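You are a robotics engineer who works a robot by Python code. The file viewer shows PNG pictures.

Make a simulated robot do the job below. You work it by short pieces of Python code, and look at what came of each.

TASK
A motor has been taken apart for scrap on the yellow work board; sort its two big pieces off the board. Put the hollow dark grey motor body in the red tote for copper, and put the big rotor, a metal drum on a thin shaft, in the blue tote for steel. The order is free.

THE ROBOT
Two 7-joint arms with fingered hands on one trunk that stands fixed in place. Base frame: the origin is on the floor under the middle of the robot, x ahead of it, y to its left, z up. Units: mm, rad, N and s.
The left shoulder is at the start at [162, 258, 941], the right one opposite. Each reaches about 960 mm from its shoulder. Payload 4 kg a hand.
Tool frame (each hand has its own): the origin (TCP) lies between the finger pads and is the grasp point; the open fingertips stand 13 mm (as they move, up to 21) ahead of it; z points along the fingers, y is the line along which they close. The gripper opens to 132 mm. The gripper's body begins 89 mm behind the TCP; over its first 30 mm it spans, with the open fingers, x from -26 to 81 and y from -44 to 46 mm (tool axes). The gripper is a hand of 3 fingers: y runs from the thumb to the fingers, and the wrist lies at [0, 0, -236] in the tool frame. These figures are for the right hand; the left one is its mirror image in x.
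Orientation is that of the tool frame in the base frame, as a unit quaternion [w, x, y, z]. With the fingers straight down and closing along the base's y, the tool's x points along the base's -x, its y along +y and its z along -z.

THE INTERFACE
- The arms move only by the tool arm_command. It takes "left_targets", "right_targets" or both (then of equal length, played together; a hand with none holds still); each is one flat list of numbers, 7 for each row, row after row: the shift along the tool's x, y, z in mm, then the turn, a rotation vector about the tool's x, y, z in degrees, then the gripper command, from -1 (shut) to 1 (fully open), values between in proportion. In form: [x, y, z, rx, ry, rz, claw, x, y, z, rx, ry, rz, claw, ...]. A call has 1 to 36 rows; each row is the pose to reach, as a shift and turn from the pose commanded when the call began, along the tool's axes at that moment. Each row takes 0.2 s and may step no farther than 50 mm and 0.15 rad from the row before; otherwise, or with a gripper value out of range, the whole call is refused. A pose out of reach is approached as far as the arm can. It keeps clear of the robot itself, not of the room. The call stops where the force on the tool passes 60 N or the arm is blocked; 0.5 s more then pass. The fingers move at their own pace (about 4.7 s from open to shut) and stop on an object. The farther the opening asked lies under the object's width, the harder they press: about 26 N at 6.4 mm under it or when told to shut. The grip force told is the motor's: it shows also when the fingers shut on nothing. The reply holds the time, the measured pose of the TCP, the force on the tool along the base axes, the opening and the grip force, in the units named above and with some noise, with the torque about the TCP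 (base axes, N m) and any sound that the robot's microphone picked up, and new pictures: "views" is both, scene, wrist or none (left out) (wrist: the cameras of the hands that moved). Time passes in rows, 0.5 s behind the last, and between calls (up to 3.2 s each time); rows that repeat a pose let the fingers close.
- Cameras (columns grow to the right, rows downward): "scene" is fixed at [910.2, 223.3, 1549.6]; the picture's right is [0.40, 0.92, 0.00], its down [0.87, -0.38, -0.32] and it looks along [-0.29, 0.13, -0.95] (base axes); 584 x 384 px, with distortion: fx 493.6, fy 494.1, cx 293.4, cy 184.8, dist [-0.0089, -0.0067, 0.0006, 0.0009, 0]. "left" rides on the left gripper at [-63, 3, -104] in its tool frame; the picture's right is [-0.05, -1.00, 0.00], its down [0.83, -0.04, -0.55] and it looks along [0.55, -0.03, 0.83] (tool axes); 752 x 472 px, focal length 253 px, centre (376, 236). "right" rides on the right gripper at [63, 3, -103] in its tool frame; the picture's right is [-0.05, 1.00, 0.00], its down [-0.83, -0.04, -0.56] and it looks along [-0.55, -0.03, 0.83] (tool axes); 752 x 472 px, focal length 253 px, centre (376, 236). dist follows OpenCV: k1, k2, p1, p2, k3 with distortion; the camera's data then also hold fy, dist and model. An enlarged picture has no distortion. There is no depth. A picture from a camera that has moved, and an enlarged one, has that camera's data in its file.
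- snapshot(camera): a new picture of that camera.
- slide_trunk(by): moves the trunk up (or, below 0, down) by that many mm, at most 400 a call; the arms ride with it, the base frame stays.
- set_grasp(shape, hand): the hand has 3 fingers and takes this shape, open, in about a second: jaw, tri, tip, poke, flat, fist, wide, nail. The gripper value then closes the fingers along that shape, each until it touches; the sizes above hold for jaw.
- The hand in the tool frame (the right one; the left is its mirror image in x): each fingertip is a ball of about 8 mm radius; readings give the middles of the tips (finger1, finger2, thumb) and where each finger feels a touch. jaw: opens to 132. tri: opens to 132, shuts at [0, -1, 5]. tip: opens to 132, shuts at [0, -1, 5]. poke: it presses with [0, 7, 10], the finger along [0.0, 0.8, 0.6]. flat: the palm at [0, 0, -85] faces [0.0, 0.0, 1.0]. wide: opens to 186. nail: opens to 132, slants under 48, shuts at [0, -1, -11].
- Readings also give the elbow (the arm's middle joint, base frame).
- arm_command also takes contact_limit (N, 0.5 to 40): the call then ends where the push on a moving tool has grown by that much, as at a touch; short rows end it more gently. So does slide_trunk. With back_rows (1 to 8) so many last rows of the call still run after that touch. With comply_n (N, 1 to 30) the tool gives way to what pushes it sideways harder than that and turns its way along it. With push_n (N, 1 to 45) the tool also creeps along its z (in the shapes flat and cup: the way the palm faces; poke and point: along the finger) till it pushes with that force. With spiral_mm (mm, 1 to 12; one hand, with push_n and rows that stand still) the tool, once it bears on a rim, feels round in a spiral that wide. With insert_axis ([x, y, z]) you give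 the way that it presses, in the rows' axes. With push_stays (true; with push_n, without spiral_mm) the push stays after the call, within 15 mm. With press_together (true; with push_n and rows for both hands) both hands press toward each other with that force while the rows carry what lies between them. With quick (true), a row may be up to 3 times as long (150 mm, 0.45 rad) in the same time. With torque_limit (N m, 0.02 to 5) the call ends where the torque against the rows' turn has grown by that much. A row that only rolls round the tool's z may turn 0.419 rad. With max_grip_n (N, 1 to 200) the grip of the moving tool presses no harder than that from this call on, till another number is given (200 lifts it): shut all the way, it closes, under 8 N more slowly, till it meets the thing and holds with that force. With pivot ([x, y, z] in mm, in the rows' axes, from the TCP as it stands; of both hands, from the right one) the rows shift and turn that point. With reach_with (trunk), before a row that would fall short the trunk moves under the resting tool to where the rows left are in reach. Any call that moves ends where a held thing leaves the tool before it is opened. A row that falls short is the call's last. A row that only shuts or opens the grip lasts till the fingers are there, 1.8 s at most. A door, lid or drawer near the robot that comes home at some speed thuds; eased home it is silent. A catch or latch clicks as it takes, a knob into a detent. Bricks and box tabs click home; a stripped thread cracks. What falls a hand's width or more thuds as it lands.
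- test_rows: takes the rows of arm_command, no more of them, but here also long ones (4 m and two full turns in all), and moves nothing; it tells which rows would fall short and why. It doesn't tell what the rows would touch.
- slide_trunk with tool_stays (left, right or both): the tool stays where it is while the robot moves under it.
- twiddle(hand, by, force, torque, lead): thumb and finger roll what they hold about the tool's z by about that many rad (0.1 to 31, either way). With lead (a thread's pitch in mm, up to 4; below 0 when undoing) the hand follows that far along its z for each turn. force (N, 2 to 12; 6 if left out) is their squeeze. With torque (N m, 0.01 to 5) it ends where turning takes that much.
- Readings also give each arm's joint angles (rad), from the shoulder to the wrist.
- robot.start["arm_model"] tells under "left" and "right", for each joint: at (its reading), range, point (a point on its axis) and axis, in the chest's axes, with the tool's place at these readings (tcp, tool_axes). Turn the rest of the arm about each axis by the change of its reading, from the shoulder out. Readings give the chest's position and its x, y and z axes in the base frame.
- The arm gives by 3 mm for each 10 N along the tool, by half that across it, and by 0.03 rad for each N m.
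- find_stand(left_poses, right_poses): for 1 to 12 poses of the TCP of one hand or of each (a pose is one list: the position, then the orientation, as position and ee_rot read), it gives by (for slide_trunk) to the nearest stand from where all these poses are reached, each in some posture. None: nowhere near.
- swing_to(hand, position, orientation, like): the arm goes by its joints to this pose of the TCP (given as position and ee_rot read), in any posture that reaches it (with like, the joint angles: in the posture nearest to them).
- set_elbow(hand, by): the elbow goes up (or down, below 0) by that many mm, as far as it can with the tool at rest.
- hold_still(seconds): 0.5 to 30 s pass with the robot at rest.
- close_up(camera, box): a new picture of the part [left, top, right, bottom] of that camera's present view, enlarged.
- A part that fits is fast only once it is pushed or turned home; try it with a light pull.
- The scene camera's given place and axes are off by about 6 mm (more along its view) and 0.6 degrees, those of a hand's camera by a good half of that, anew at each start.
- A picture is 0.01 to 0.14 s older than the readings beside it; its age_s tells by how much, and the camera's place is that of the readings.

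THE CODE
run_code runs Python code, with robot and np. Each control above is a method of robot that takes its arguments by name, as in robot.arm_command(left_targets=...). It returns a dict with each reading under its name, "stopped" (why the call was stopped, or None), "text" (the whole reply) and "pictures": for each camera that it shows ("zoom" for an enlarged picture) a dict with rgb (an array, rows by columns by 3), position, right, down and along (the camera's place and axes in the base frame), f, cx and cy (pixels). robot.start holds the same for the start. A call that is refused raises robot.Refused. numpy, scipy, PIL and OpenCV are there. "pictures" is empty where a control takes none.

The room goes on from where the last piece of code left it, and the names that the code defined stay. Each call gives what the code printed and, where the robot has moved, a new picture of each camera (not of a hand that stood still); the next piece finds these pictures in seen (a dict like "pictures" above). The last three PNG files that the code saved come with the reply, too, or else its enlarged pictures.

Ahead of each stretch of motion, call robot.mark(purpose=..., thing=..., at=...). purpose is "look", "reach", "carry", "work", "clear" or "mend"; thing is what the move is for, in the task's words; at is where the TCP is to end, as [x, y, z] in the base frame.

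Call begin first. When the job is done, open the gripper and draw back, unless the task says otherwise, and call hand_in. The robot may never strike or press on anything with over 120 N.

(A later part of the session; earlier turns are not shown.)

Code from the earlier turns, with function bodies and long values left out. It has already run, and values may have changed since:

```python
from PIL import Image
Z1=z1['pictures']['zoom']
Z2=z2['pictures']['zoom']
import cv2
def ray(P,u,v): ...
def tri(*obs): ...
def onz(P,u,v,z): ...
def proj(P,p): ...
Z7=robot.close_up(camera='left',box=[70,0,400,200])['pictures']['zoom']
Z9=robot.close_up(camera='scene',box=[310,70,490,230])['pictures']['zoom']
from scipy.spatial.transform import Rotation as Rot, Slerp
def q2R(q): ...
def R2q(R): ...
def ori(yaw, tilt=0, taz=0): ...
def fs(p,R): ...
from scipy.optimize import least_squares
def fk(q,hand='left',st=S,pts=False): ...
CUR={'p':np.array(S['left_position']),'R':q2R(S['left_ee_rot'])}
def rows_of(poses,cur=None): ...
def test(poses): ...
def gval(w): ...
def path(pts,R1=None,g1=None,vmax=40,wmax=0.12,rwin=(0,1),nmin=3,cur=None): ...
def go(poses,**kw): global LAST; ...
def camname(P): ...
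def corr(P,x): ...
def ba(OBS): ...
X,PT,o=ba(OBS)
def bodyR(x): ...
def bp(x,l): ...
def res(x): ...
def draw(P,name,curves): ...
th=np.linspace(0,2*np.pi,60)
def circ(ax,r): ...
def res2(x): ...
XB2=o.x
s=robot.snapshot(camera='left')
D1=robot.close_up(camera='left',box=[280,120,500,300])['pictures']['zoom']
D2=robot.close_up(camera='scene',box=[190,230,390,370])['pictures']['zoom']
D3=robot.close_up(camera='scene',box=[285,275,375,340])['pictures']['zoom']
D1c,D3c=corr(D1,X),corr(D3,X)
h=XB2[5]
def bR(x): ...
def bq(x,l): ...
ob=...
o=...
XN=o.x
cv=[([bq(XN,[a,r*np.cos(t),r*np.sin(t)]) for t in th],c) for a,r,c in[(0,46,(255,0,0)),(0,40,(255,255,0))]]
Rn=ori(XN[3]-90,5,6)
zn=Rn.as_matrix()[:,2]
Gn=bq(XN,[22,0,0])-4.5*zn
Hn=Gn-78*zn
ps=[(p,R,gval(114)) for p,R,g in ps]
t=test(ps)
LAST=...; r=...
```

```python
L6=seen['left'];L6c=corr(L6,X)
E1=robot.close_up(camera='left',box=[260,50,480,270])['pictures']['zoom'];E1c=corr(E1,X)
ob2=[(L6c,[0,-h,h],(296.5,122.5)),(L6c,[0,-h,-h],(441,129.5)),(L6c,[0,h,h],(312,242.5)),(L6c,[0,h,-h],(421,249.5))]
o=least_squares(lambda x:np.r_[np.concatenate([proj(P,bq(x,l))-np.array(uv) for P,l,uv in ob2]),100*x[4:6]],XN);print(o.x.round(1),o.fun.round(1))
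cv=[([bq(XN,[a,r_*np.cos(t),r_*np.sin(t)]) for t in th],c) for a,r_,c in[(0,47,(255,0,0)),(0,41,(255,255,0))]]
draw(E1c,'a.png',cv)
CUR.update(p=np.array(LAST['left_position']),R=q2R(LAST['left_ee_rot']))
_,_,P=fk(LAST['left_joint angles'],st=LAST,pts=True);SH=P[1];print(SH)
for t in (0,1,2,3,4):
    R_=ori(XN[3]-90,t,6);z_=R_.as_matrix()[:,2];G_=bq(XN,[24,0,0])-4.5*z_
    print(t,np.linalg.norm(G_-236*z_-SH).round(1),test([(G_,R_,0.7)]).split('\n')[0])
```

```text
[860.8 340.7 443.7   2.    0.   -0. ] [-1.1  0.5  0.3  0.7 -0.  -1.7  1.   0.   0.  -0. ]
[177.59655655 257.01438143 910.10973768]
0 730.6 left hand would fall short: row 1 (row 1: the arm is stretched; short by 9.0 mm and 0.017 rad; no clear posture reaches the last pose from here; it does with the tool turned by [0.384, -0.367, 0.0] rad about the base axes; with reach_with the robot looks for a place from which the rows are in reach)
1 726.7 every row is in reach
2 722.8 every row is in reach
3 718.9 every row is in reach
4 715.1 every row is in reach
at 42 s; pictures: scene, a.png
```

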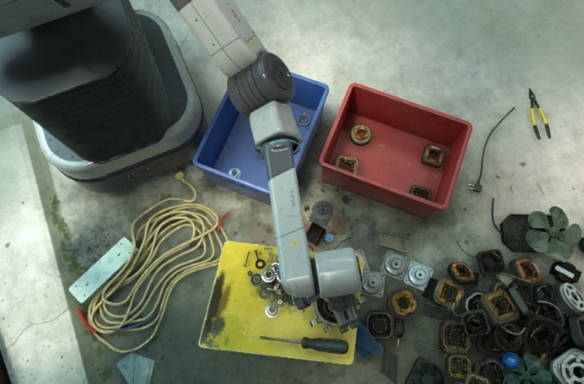

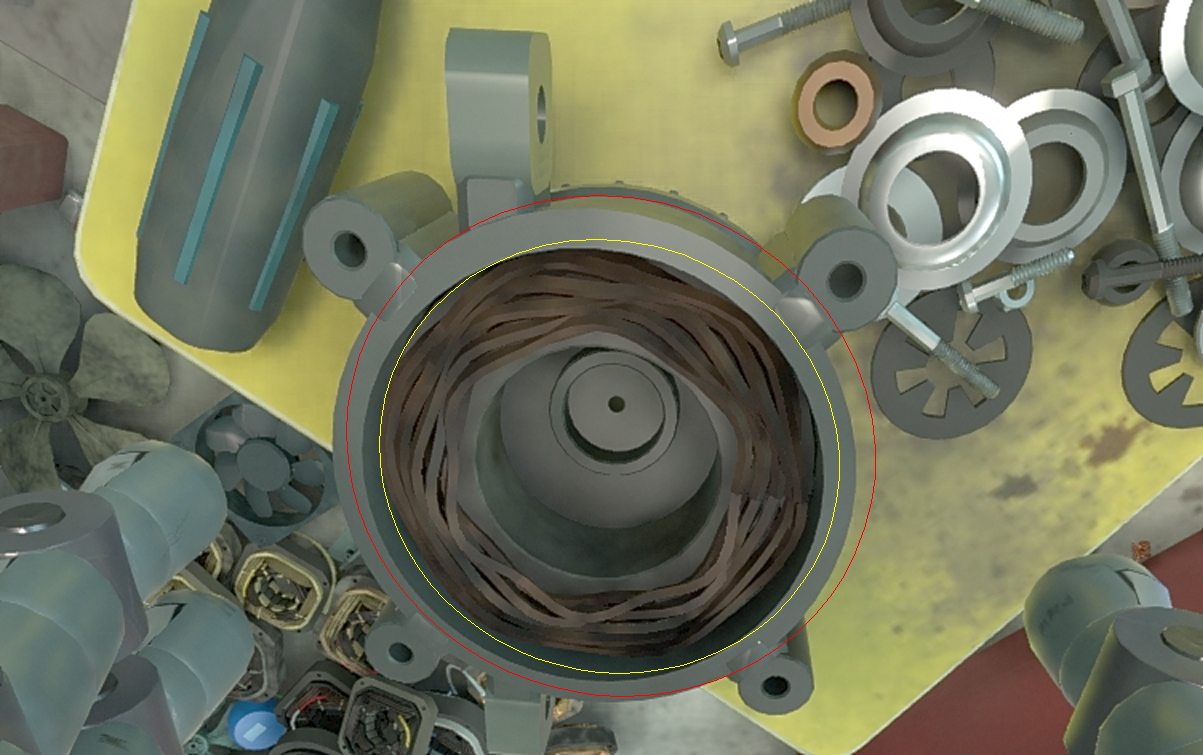

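```python
Rn=ori(-88.5,4,6);zn=Rn.as_matrix()[:,2];Gn=np.array([860,340.4,442-24.])-4.5*zn
robot.mark(purpose='mend',thing='hollow dark grey motor body',at=[float(v) for v in Gn])
ps=path([Gn-45*zn,Gn-30*zn,Gn],Rn,vmax=10,rwin=(0,.5))
r=go(ps,contact_limit=4)
if not r['stopped']:
    r=go([(CUR['p'],CUR['R'],-1.0)])
    if len(r.get('left_touch',[]))==3 and 78<r['left_width']<95:
        robot.mark(purpose='carry',thing='hollow dark grey motor body',at=[float(v) for v in Gn+[0,0,12]])
        r=go([(Gn+[0,0,dz],Rn,-1.0) for dz in (1,3,5,7.5,10,12)])
```

```text
clock: 45.2
left_position: [861.6, 342.3, 421.5]
left_ee_rot: [0.02, 0.698, 0.715, 0.027]
left_contact_force: [-0.2, 0.8, 0.0]
left_torque: [-0.02, -0.01, -0.02]
left_width: 111.8
left_grasp_force: 0.1
left_shape: jaw
left_fingertips: [[-12.1, 64.7, 5.0], [12.7, 64.6, 5.1], [0.5, -66.3, 3.7]]
left_joint angles: [1.504, 0.223, -0.667, 0.599, 0.637, -1.363, 0.187]
left_elbow: [465.8, 310.7, 737.7]
left joints allow a turn about the tool's z of: [3.316, -2.967]
trunk travel left (down, up): [0.0, 462.0]
chest position: [149.6, -2.0, 927.5]
chest axes: [[0.8547, 0.0004, -0.5191], [0.0, 1.0, 0.0008], [0.5191, -0.0006, 0.8547]]
clock: 47.2
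left_position: [861.8, 342.3, 421.6]
left_ee_rot: [0.02, 0.698, 0.715, 0.027]
left_contact_force: [1.3, 0.9, 0.3]
left_mean force: [0.74, 0.09, 0.1]
left_torque: [0.01, -0.03, -0.01]
left_width: 80.9
left_grasp_force: 26.1
left_shape: jaw
left_fingertips: [[-11.8, 49.3, 4.5], [12.0, 47.2, 5.0], [-0.2, -52.8, 4.6]]
left_touch: [[-10.7, 44.6, 5.4], [10.7, 43.1, 4.9], [-0.5, -46.8, 5.0]]
left_joint angles: [1.504, 0.223, -0.667, 0.599, 0.637, -1.363, 0.187]
left_elbow: [467.1, 312.8, 740.3]
left joints allow a turn about the tool's z of: [3.316, -2.967]
trunk travel left (down, up): [0.0, 462.0]
chest position: [149.7, -1.9, 927.5]
chest axes: [[0.8547, 0.0004, -0.5191], [0.0, 1.0, 0.0007], [0.5191, -0.0006, 0.8547]]
clock: 48.9
left_position: [860.4, 340.8, 433.1]
left_ee_rot: [0.02, 0.698, 0.715, 0.027]
left_contact_force: [0.2, -0.4, -11.6]
left_torque: [0.01, -0.02, 0.0]
left_width: 80.4
left_grasp_force: 25.6
left_shape: jaw
left_fingertips: [[-11.8, 49.3, 4.5], [12.0, 47.2, 5.0], [-0.2, -52.8, 4.6]]
left_touch: [[-11.1, 44.7, 5.6], [11.0, 43.0, 4.5], [-1.6, -47.1, 3.9]]
left_joint angles: [1.477, 0.251, -0.644, 0.698, 0.623, -1.417, 0.211]
left_elbow: [462.4, 325.2, 732.4]
left joints allow a turn about the tool's z of: [3.316, -2.967]
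trunk travel left (down, up): [0.0, 462.0]
chest position: [150.3, 0.0, 927.5]
chest axes: [[0.8535, 0.0, -0.5211], [0.0, 1.0, 0.0001], [0.5211, 0.0, 0.8535]]
at 49 s; pictures: scene, left
```

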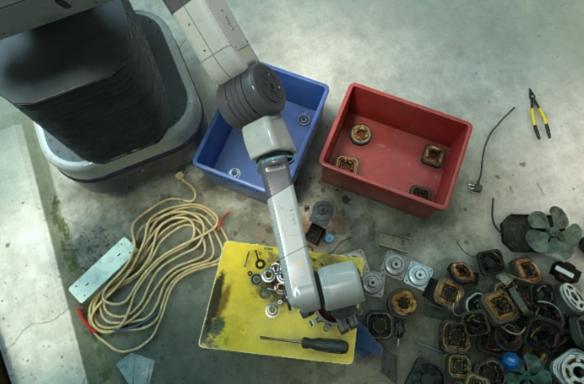

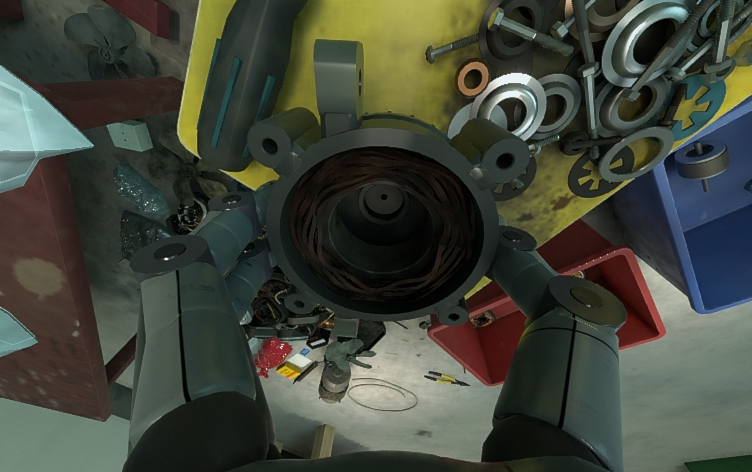

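```python
L7=seen['left']
L8=robot.snapshot(camera='left')['pictures']['left']
def shift(A,B,box):
    l,t,r_,b=box;f=lambda P:cv2.cvtColor(P['rgb'],cv2.COLOR_RGB2GRAY)[t:b,l:r_].astype(np.float32)
    return np.round(cv2.phaseCorrelate(f(A),f(B))[0],2)
print('creep px',shift(L7,L8,(300,140,470,300)))
F1=robot.close_up(camera='scene',box=[310,70,490,230])['pictures']['zoom']
uv=lambda p:np.round([(p[0]+p[1])/2**.5,(p[1]-p[0])/2**.5,p[2]],0)
Z7c,Z9c,Z2c=corr(Z7,X),corr(Z9,X),corr(Z2,X)
print('rim',[uv(onz(Z2c,*a,178)) for a in [(323,84),(553,161),(499,326),(260,237)]])
print('inner rim',[uv(onz(Z7c,*a,178)) for a in [(499,404),(710,178)]])
print('floor',[uv(onz(Z7c,*a,4)) for a in [(535,348),(228,50)]],[uv(onz(Z9c,*a,4)) for a in [(168,100),(412,172)]])
print('round',[uv(onz(Z7c,*a,35)) for a in [(524,258),(490,255),(560,262),(524,222),(526,296)]])
print('square',[uv(onz(Z7c,*a,35)) for a in [(613,162),(603,102),(663,158),(622,223),(563,172)]])
print('far',[uv(onz(Z9c,*a,35)) for a in [(372,203),(344,218),(342,297),(318,280)]])
_,_,P=fk(LAST['left_joint angles'],st=LAST,pts=True);SH=P[1];print(SH,uv(SH))
draw(F1,'a.png',[])
```

```text
creep px [0. 0.]
rim [array([671., 319., 178.]), array([1066.,  323.,  178.]), array([1062.,   23.,  178.]), array([670.,  24., 178.])]
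inner rim [array([680., 308., 178.]), array([681.,  38., 178.])]
floor [array([686., 310.,   4.]), array([1053.,  305.,    4.])] [array([684., 309.,   4.]), array([1042.,  330.,    4.])]
round [array([754., 232.,  35.]), array([780., 256.,  35.]), array([726., 207.,  35.]), array([775., 206.,  35.]), array([729., 261.,  35.])]
square [array([749., 101.,  35.]), array([787.,  73.,  35.]), array([718.,  62.,  35.]), array([707., 132.,  35.]), array([776., 143.,  35.])]
far [array([999., 248.,  35.]), array([970., 213.,  35.]), array([1001.,  104.,   35.]), array([964., 114.,  35.])]
[179.43188985 257.89999552 908.83153848] [309.  55. 909.]
at 49 s; pictures: a.png
```

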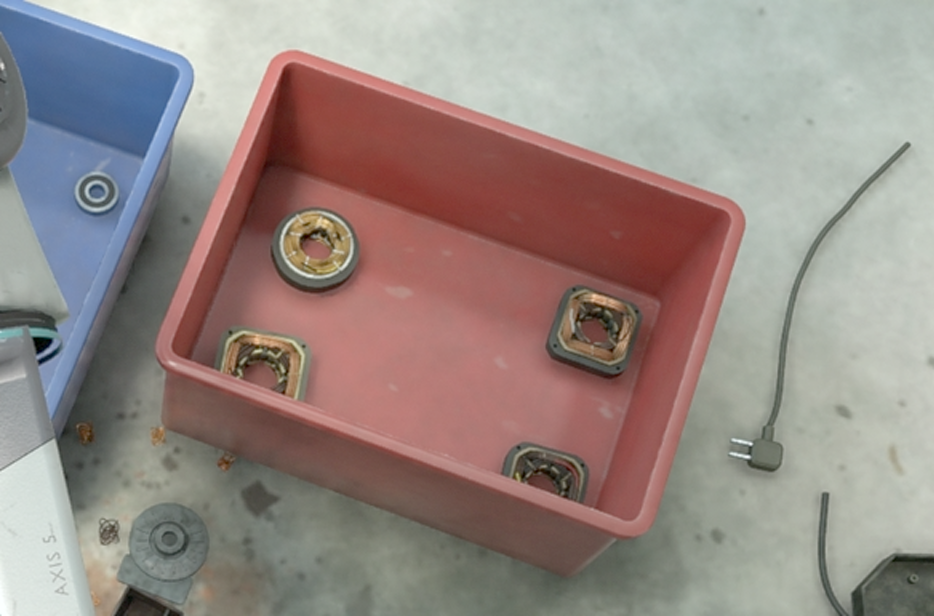

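```python
xy=lambda u,v:np.array([(u-v)/2**.5,(u+v)/2**.5])
T=xy(826,165);az=np.degrees(np.arctan2(*(T-SH[:2])[::-1]));print(T,az)
RP=ori(az-90-4,30,az)
ps=path([[860,340,500],[760,440,510],[T[0]+20,T[1]+5,520],[T[0]+8,T[1]+12,330],[T[0],T[1],150]],vmax=29)
def sm(x): x=np.clip(x,0,1);return x*x*(3-2*x)
N=len(ps);out=[]
for i,(p,_,g) in enumerate(ps):
    a=sm((i-2)/(N*0.68));b=sm((i-N*0.55)/(N*0.45-1))
    out.append((p,ori(-88.5+a*(az-94+88.5),4+26*b,6+a*(az-6)),-1.0))
print(N,[uv(p[0]).tolist() for p in out])
t=test(out);print(t)
print(test([out[10],out[20],out[-1]]+[([T[0],T[1],z],RP,-1) for z in (130,120,115,112,109,106,103)]))
if t.startswith('every'):
    robot.mark(purpose='carry',thing='hollow dark grey motor body',at=[float(T[0]),float(T[1]),112])
    r=go(out)
```

```text
[467.39758236 700.74282016] 56.96541425338357
33 [[849.0, -367.0, 437.0], [849.0, -366.0, 445.0], [849.0, -359.0, 456.0], [848.0, -345.0, 467.0], [848.0, -326.0, 475.0], [848.0, -302.0, 482.0], [848.0, -276.0, 486.0], [848.0, -248.0, 489.0], [847.0, -220.0, 490.0], [847.0, -191.0, 489.0], [847.0, -163.0, 487.0], [846.0, -135.0, 484.0], [846.0, -107.0, 480.0], [845.0, -79.0, 475.0], [845.0, -52.0, 468.0], [844.0, -25.0, 459.0], [844.0, 1.0, 449.0], [843.0, 27.0, 437.0], [842.0, 51.0, 422.0], [841.0, 74.0, 406.0], [840.0, 95.0, 387.0], [839.0, 114.0, 366.0], [838.0, 129.0, 342.0], [837.0, 142.0, 317.0], [835.0, 151.0, 290.0], [834.0, 158.0, 263.0], [832.0, 162.0, 237.0], [830.0, 164.0, 212.0], [829.0, 165.0, 191.0], [828.0, 165.0, 174.0], [827.0, 165.0, 161.0], [826.0, 165.0, 153.0], [826.0, 165.0, 150.0]]
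every row is in reach
left fingertips at the last pose, as now bent (base frame): [[504.0, 729.0, 170.0], [484.0, 743.0, 170.0], [441.0, 666.0, 121.0]]
left hand would fall short: row 8, 9, 10 (row 8: the arm is stretched; short by 3.0 mm and 0.0 rad; no clear posture reaches the last pose from here; with reach_with the robot looks for a place from which the rows are in reach)
left fingertips at the last pose, as now bent (base frame): [[504.0, 729.0, 123.0], [484.0, 743.0, 123.0], [440.0, 666.0, 74.0]]
clock: 56.0
left_position: [464.6, 700.6, 150.5]
left_ee_rot: [0.06, 0.307, 0.916, 0.25]
left_contact_force: [0.3, -0.5, -12.6]
left_torque: [0.0, 0.02, -0.02]
left_width: 79.6
left_grasp_force: 26.1
left_shape: jaw
left_fingertips: [[-12.1, 46.6, 4.5], [12.1, 46.5, 5.0], [0.0, -53.9, 3.5]]
left_touch: [[-11.4, 42.7, 5.0], [11.4, 41.7, 5.0], [-0.9, -48.3, 3.6]]
left_joint angles: [0.471, 0.401, 0.159, 0.787, -0.014, -0.447, 0.862]
left_elbow: [185.5, 394.9, 595.4]
left joints allow a turn about the tool's z of: [6.283, -4.189]
trunk travel left (down, up): [0.0, 462.0]
chest position: [147.8, 1.7, 926.9]
chest axes: [[0.8548, -0.0008, -0.519], [0.0, 1.0, -0.0015], [0.519, 0.0013, 0.8548]]
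at 56 s; pictures: scene, left
```

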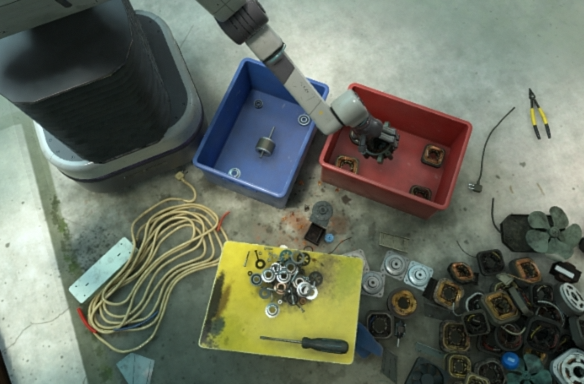

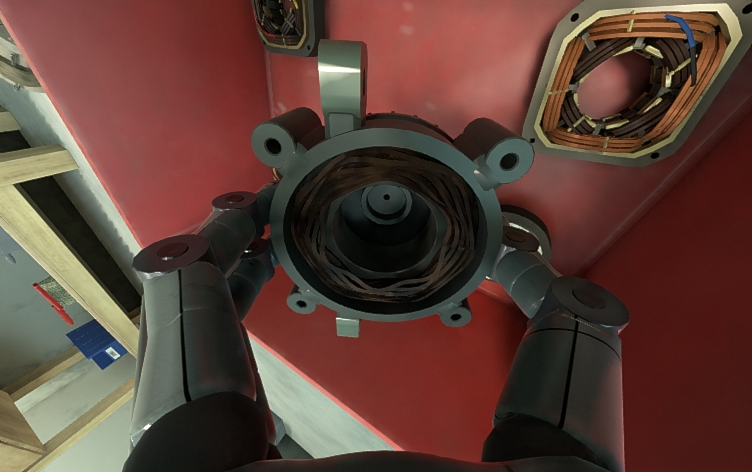

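```python
L9c=corr(seen['left'],X)
print([uv(onz(L9c,*a,28)) for a in [(519,140),(560,20),(630,166),(620,85)]],uv(onz(L9c,585,275,4)))
T2=xy(820,165);RP2=ori(az-94,31,az)
ps=path([[T2[0],T2[1],109]],RP2,vmax=7)
t=test(ps);print(t)
if t.startswith('every'):
    robot.mark(purpose='carry',thing='hollow dark grey motor body',at=[float(T2[0]),float(T2[1]),109])
    r=go(ps,contact_limit=6)
```

```text
[array([782., 142.,  28.]), array([792.,  77.,  28.]), array([716., 137.,  28.]), array([747.,  99.,  28.])] [678. 236.   4.]
every row is in reach
left fingertips at the last pose, as now bent (base frame): [[499.0, 724.0, 128.0], [479.0, 737.0, 129.0], [435.0, 661.0, 78.0]]
clock: 59.1
left_position: [460.0, 695.4, 110.1]
left_ee_rot: [0.066, 0.306, 0.914, 0.259]
left_contact_force: [0.6, 0.4, -12.4]
left_torque: [-0.03, 0.02, 0.01]
left_width: 79.2
left_grasp_force: 26.5
left_shape: jaw
left_fingertips: [[-12.1, 46.6, 4.5], [11.7, 45.7, 5.0], [0.0, -53.9, 3.5]]
left_touch: [[-11.4, 42.5, 5.3], [11.0, 40.7, 5.2], [-0.8, -48.1, 3.7]]
left_joint angles: [0.703, 0.443, -0.194, 0.206, -0.449, -0.084, 1.557]
left_elbow: [258.0, 398.6, 611.1]
left joints allow a turn about the tool's z of: [0.0, 0.0]
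trunk travel left (down, up): [0.0, 462.0]
chest position: [147.4, 2.5, 930.1]
chest axes: [[0.8568, -0.0008, -0.5157], [0.0, 1.0, -0.0015], [0.5157, 0.0013, 0.8568]]
at 59 s; pictures: scene, left
```

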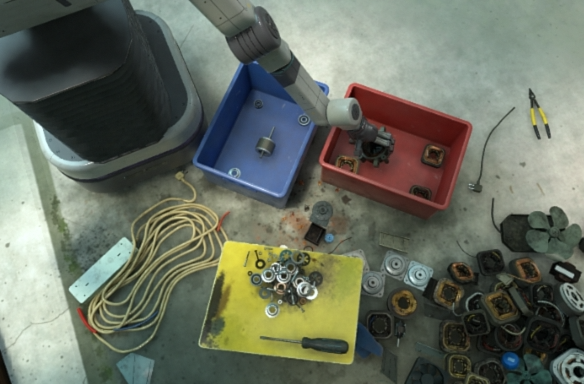

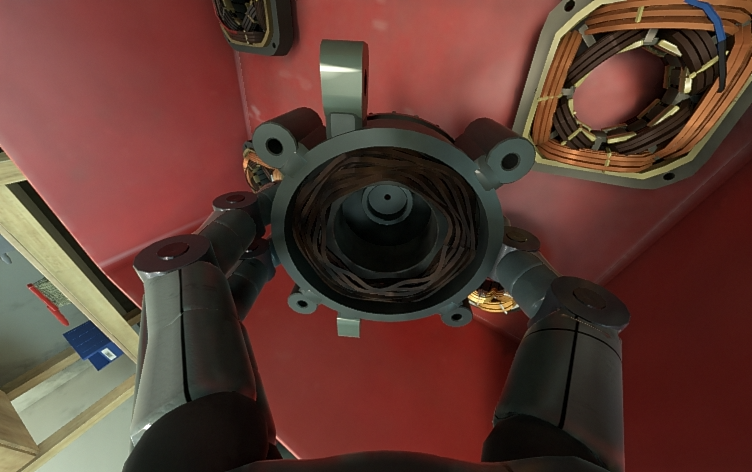

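```python
robot.mark(purpose='clear',thing='hollow dark grey motor body',at=[float(v) for v in CUR['p']])
r=go([(CUR['p'],CUR['R'],gval(116))])
if not r['stopped'] and abs(r['left_contact_force'][2])<3 and not any(x for x in (r.get('left_touch') or [])):
    zt=CUR['R'].as_matrix()[:,2];E=[440,610,420]
    ps=path([CUR['p']-50*zt+[0,0,70],[440,660,330],E],ori(az-94,6,az),1.0,vmax=36)
    t=test(ps);print(t,[uv(p[0]).tolist() for p in ps])
    if t.startswith('every'):
        robot.mark(purpose='clear',thing='hollow dark grey motor body',at=E)
        r=go(ps)
```

```text
clock: 60.8
left_position: [460.5, 697.0, 109.2]
left_ee_rot: [0.066, 0.305, 0.914, 0.26]
left_contact_force: [-0.2, 0.4, 0.2]
left_mean force: [-0.08, -0.33, -2.75]
left_torque: [-0.01, -0.02, -0.03]
left_width: 116.0
left_grasp_force: 0.2
left_shape: jaw
left_fingertips: [[-11.9, 65.3, 5.7], [11.6, 65.4, 5.5], [-0.5, -66.9, 4.6]]
left_joint angles: [0.702, 0.449, -0.218, 0.216, -0.438, -0.086, 1.573]
left_elbow: [257.4, 399.7, 607.9]
left joints allow a turn about the tool's z of: [0.0, 0.0]
trunk travel left (down, up): [0.0, 462.0]
chest position: [148.3, 0.2, 926.8]
chest axes: [[0.8548, -0.0001, -0.5189], [0.0, 1.0, -0.0002], [0.5189, 0.0001, 0.8548]]
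every row is in reach
left fingertips at the last pose, as now bent (base frame): [[490.0, 655.0, 421.0], [470.0, 669.0, 421.0], [401.0, 557.0, 409.0]] [[818.0, 165.0, 119.0], [812.0, 163.0, 145.0], [805.0, 161.0, 180.0], [798.0, 159.0, 215.0], [790.0, 156.0, 250.0], [782.0, 152.0, 285.0], [774.0, 147.0, 320.0], [765.0, 140.0, 354.0], [755.0, 132.0, 387.0], [746.0, 124.0, 411.0], [742.0, 120.0, 420.0]]
clock: 64.0
left_position: [441.5, 610.2, 420.8]
left_ee_rot: [0.01, 0.318, 0.947, 0.051]
left_contact_force: [-0.4, -0.6, 1.0]
left_torque: [-0.01, 0.01, -0.01]
left_width: 131.8
left_grasp_force: 0.1
left_shape: jaw
left_fingertips: [[-12.1, 73.6, 5.0], [11.8, 74.0, 4.5], [-0.2, -75.5, 4.5]]
left_joint angles: [-0.557, 1.157, 0.515, 2.009, 0.986, -1.086, 1.211]
left_elbow: [82.4, 574.9, 829.3]
left joints allow a turn about the tool's z of: [4.363, -3.84]
trunk travel left (down, up): [0.0, 462.0]
chest position: [147.9, 0.6, 926.9]
chest axes: [[0.8551, -0.0003, -0.5185], [0.0, 1.0, -0.0006], [0.5185, 0.0005, 0.8551]]
at 64 s; pictures: scene, left
```

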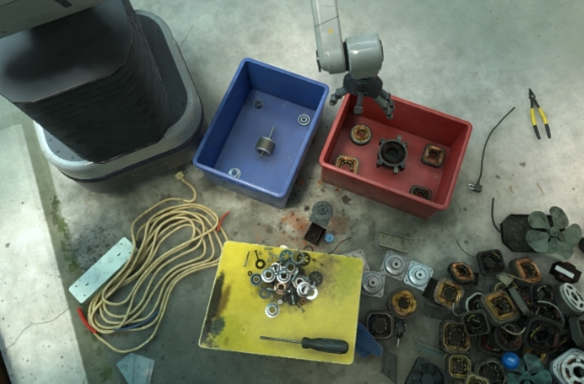

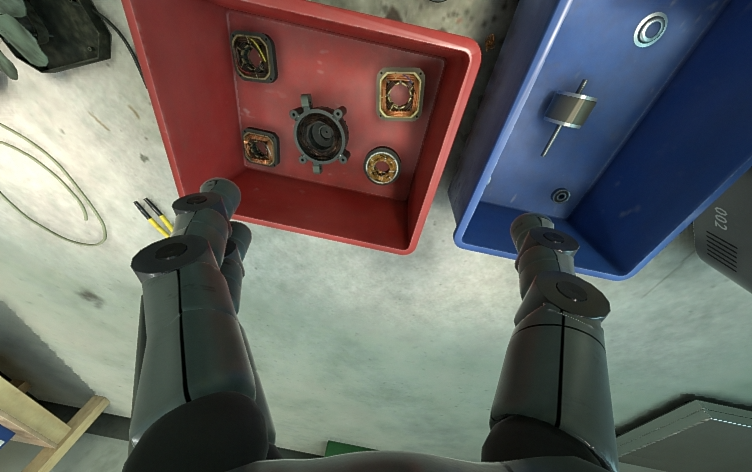

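```python
G1=robot.close_up(camera='scene',box=[190,230,390,370])['pictures']['zoom']
G2=robot.close_up(camera='scene',box=[180,40,490,240])['pictures']['zoom']
Image.fromarray(np.vstack([np.hstack([Z1['rgb'],G1['rgb']]),np.hstack([Z2['rgb'],G2['rgb']])])).save('a.png')
```

```text
at 64 s; pictures: a.png
```

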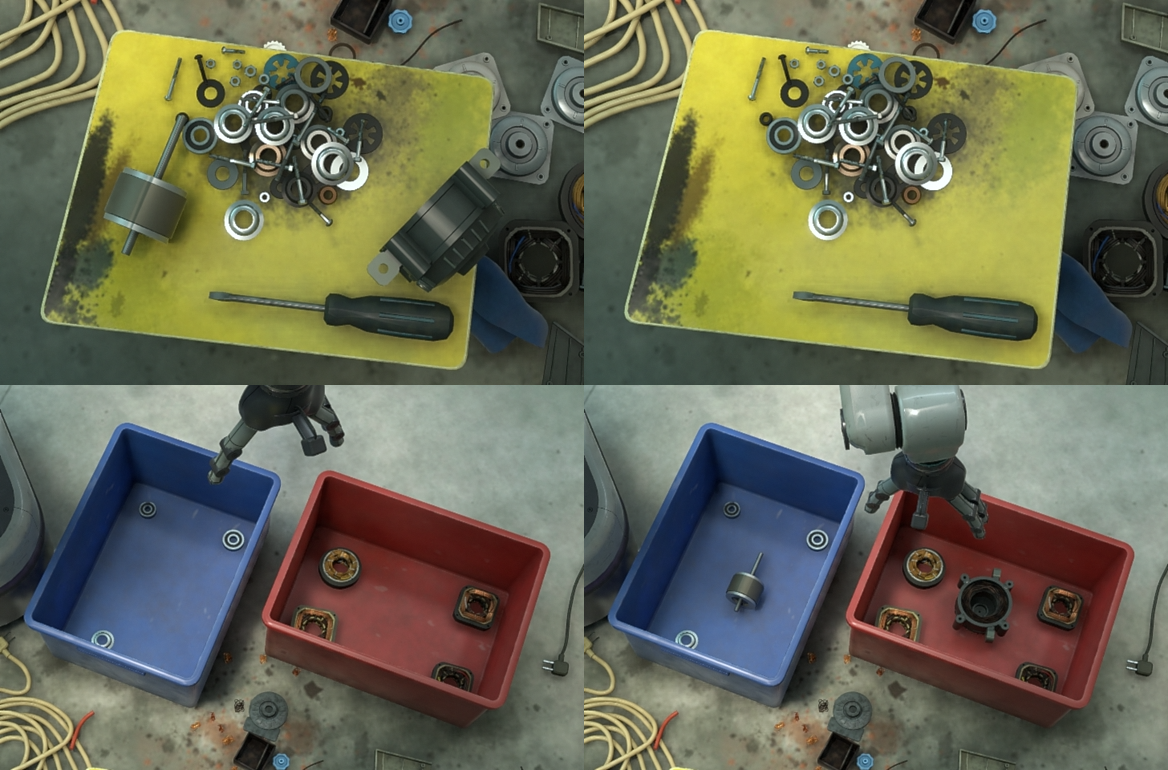

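Request:
hand_in()

```text
Handed in.
```

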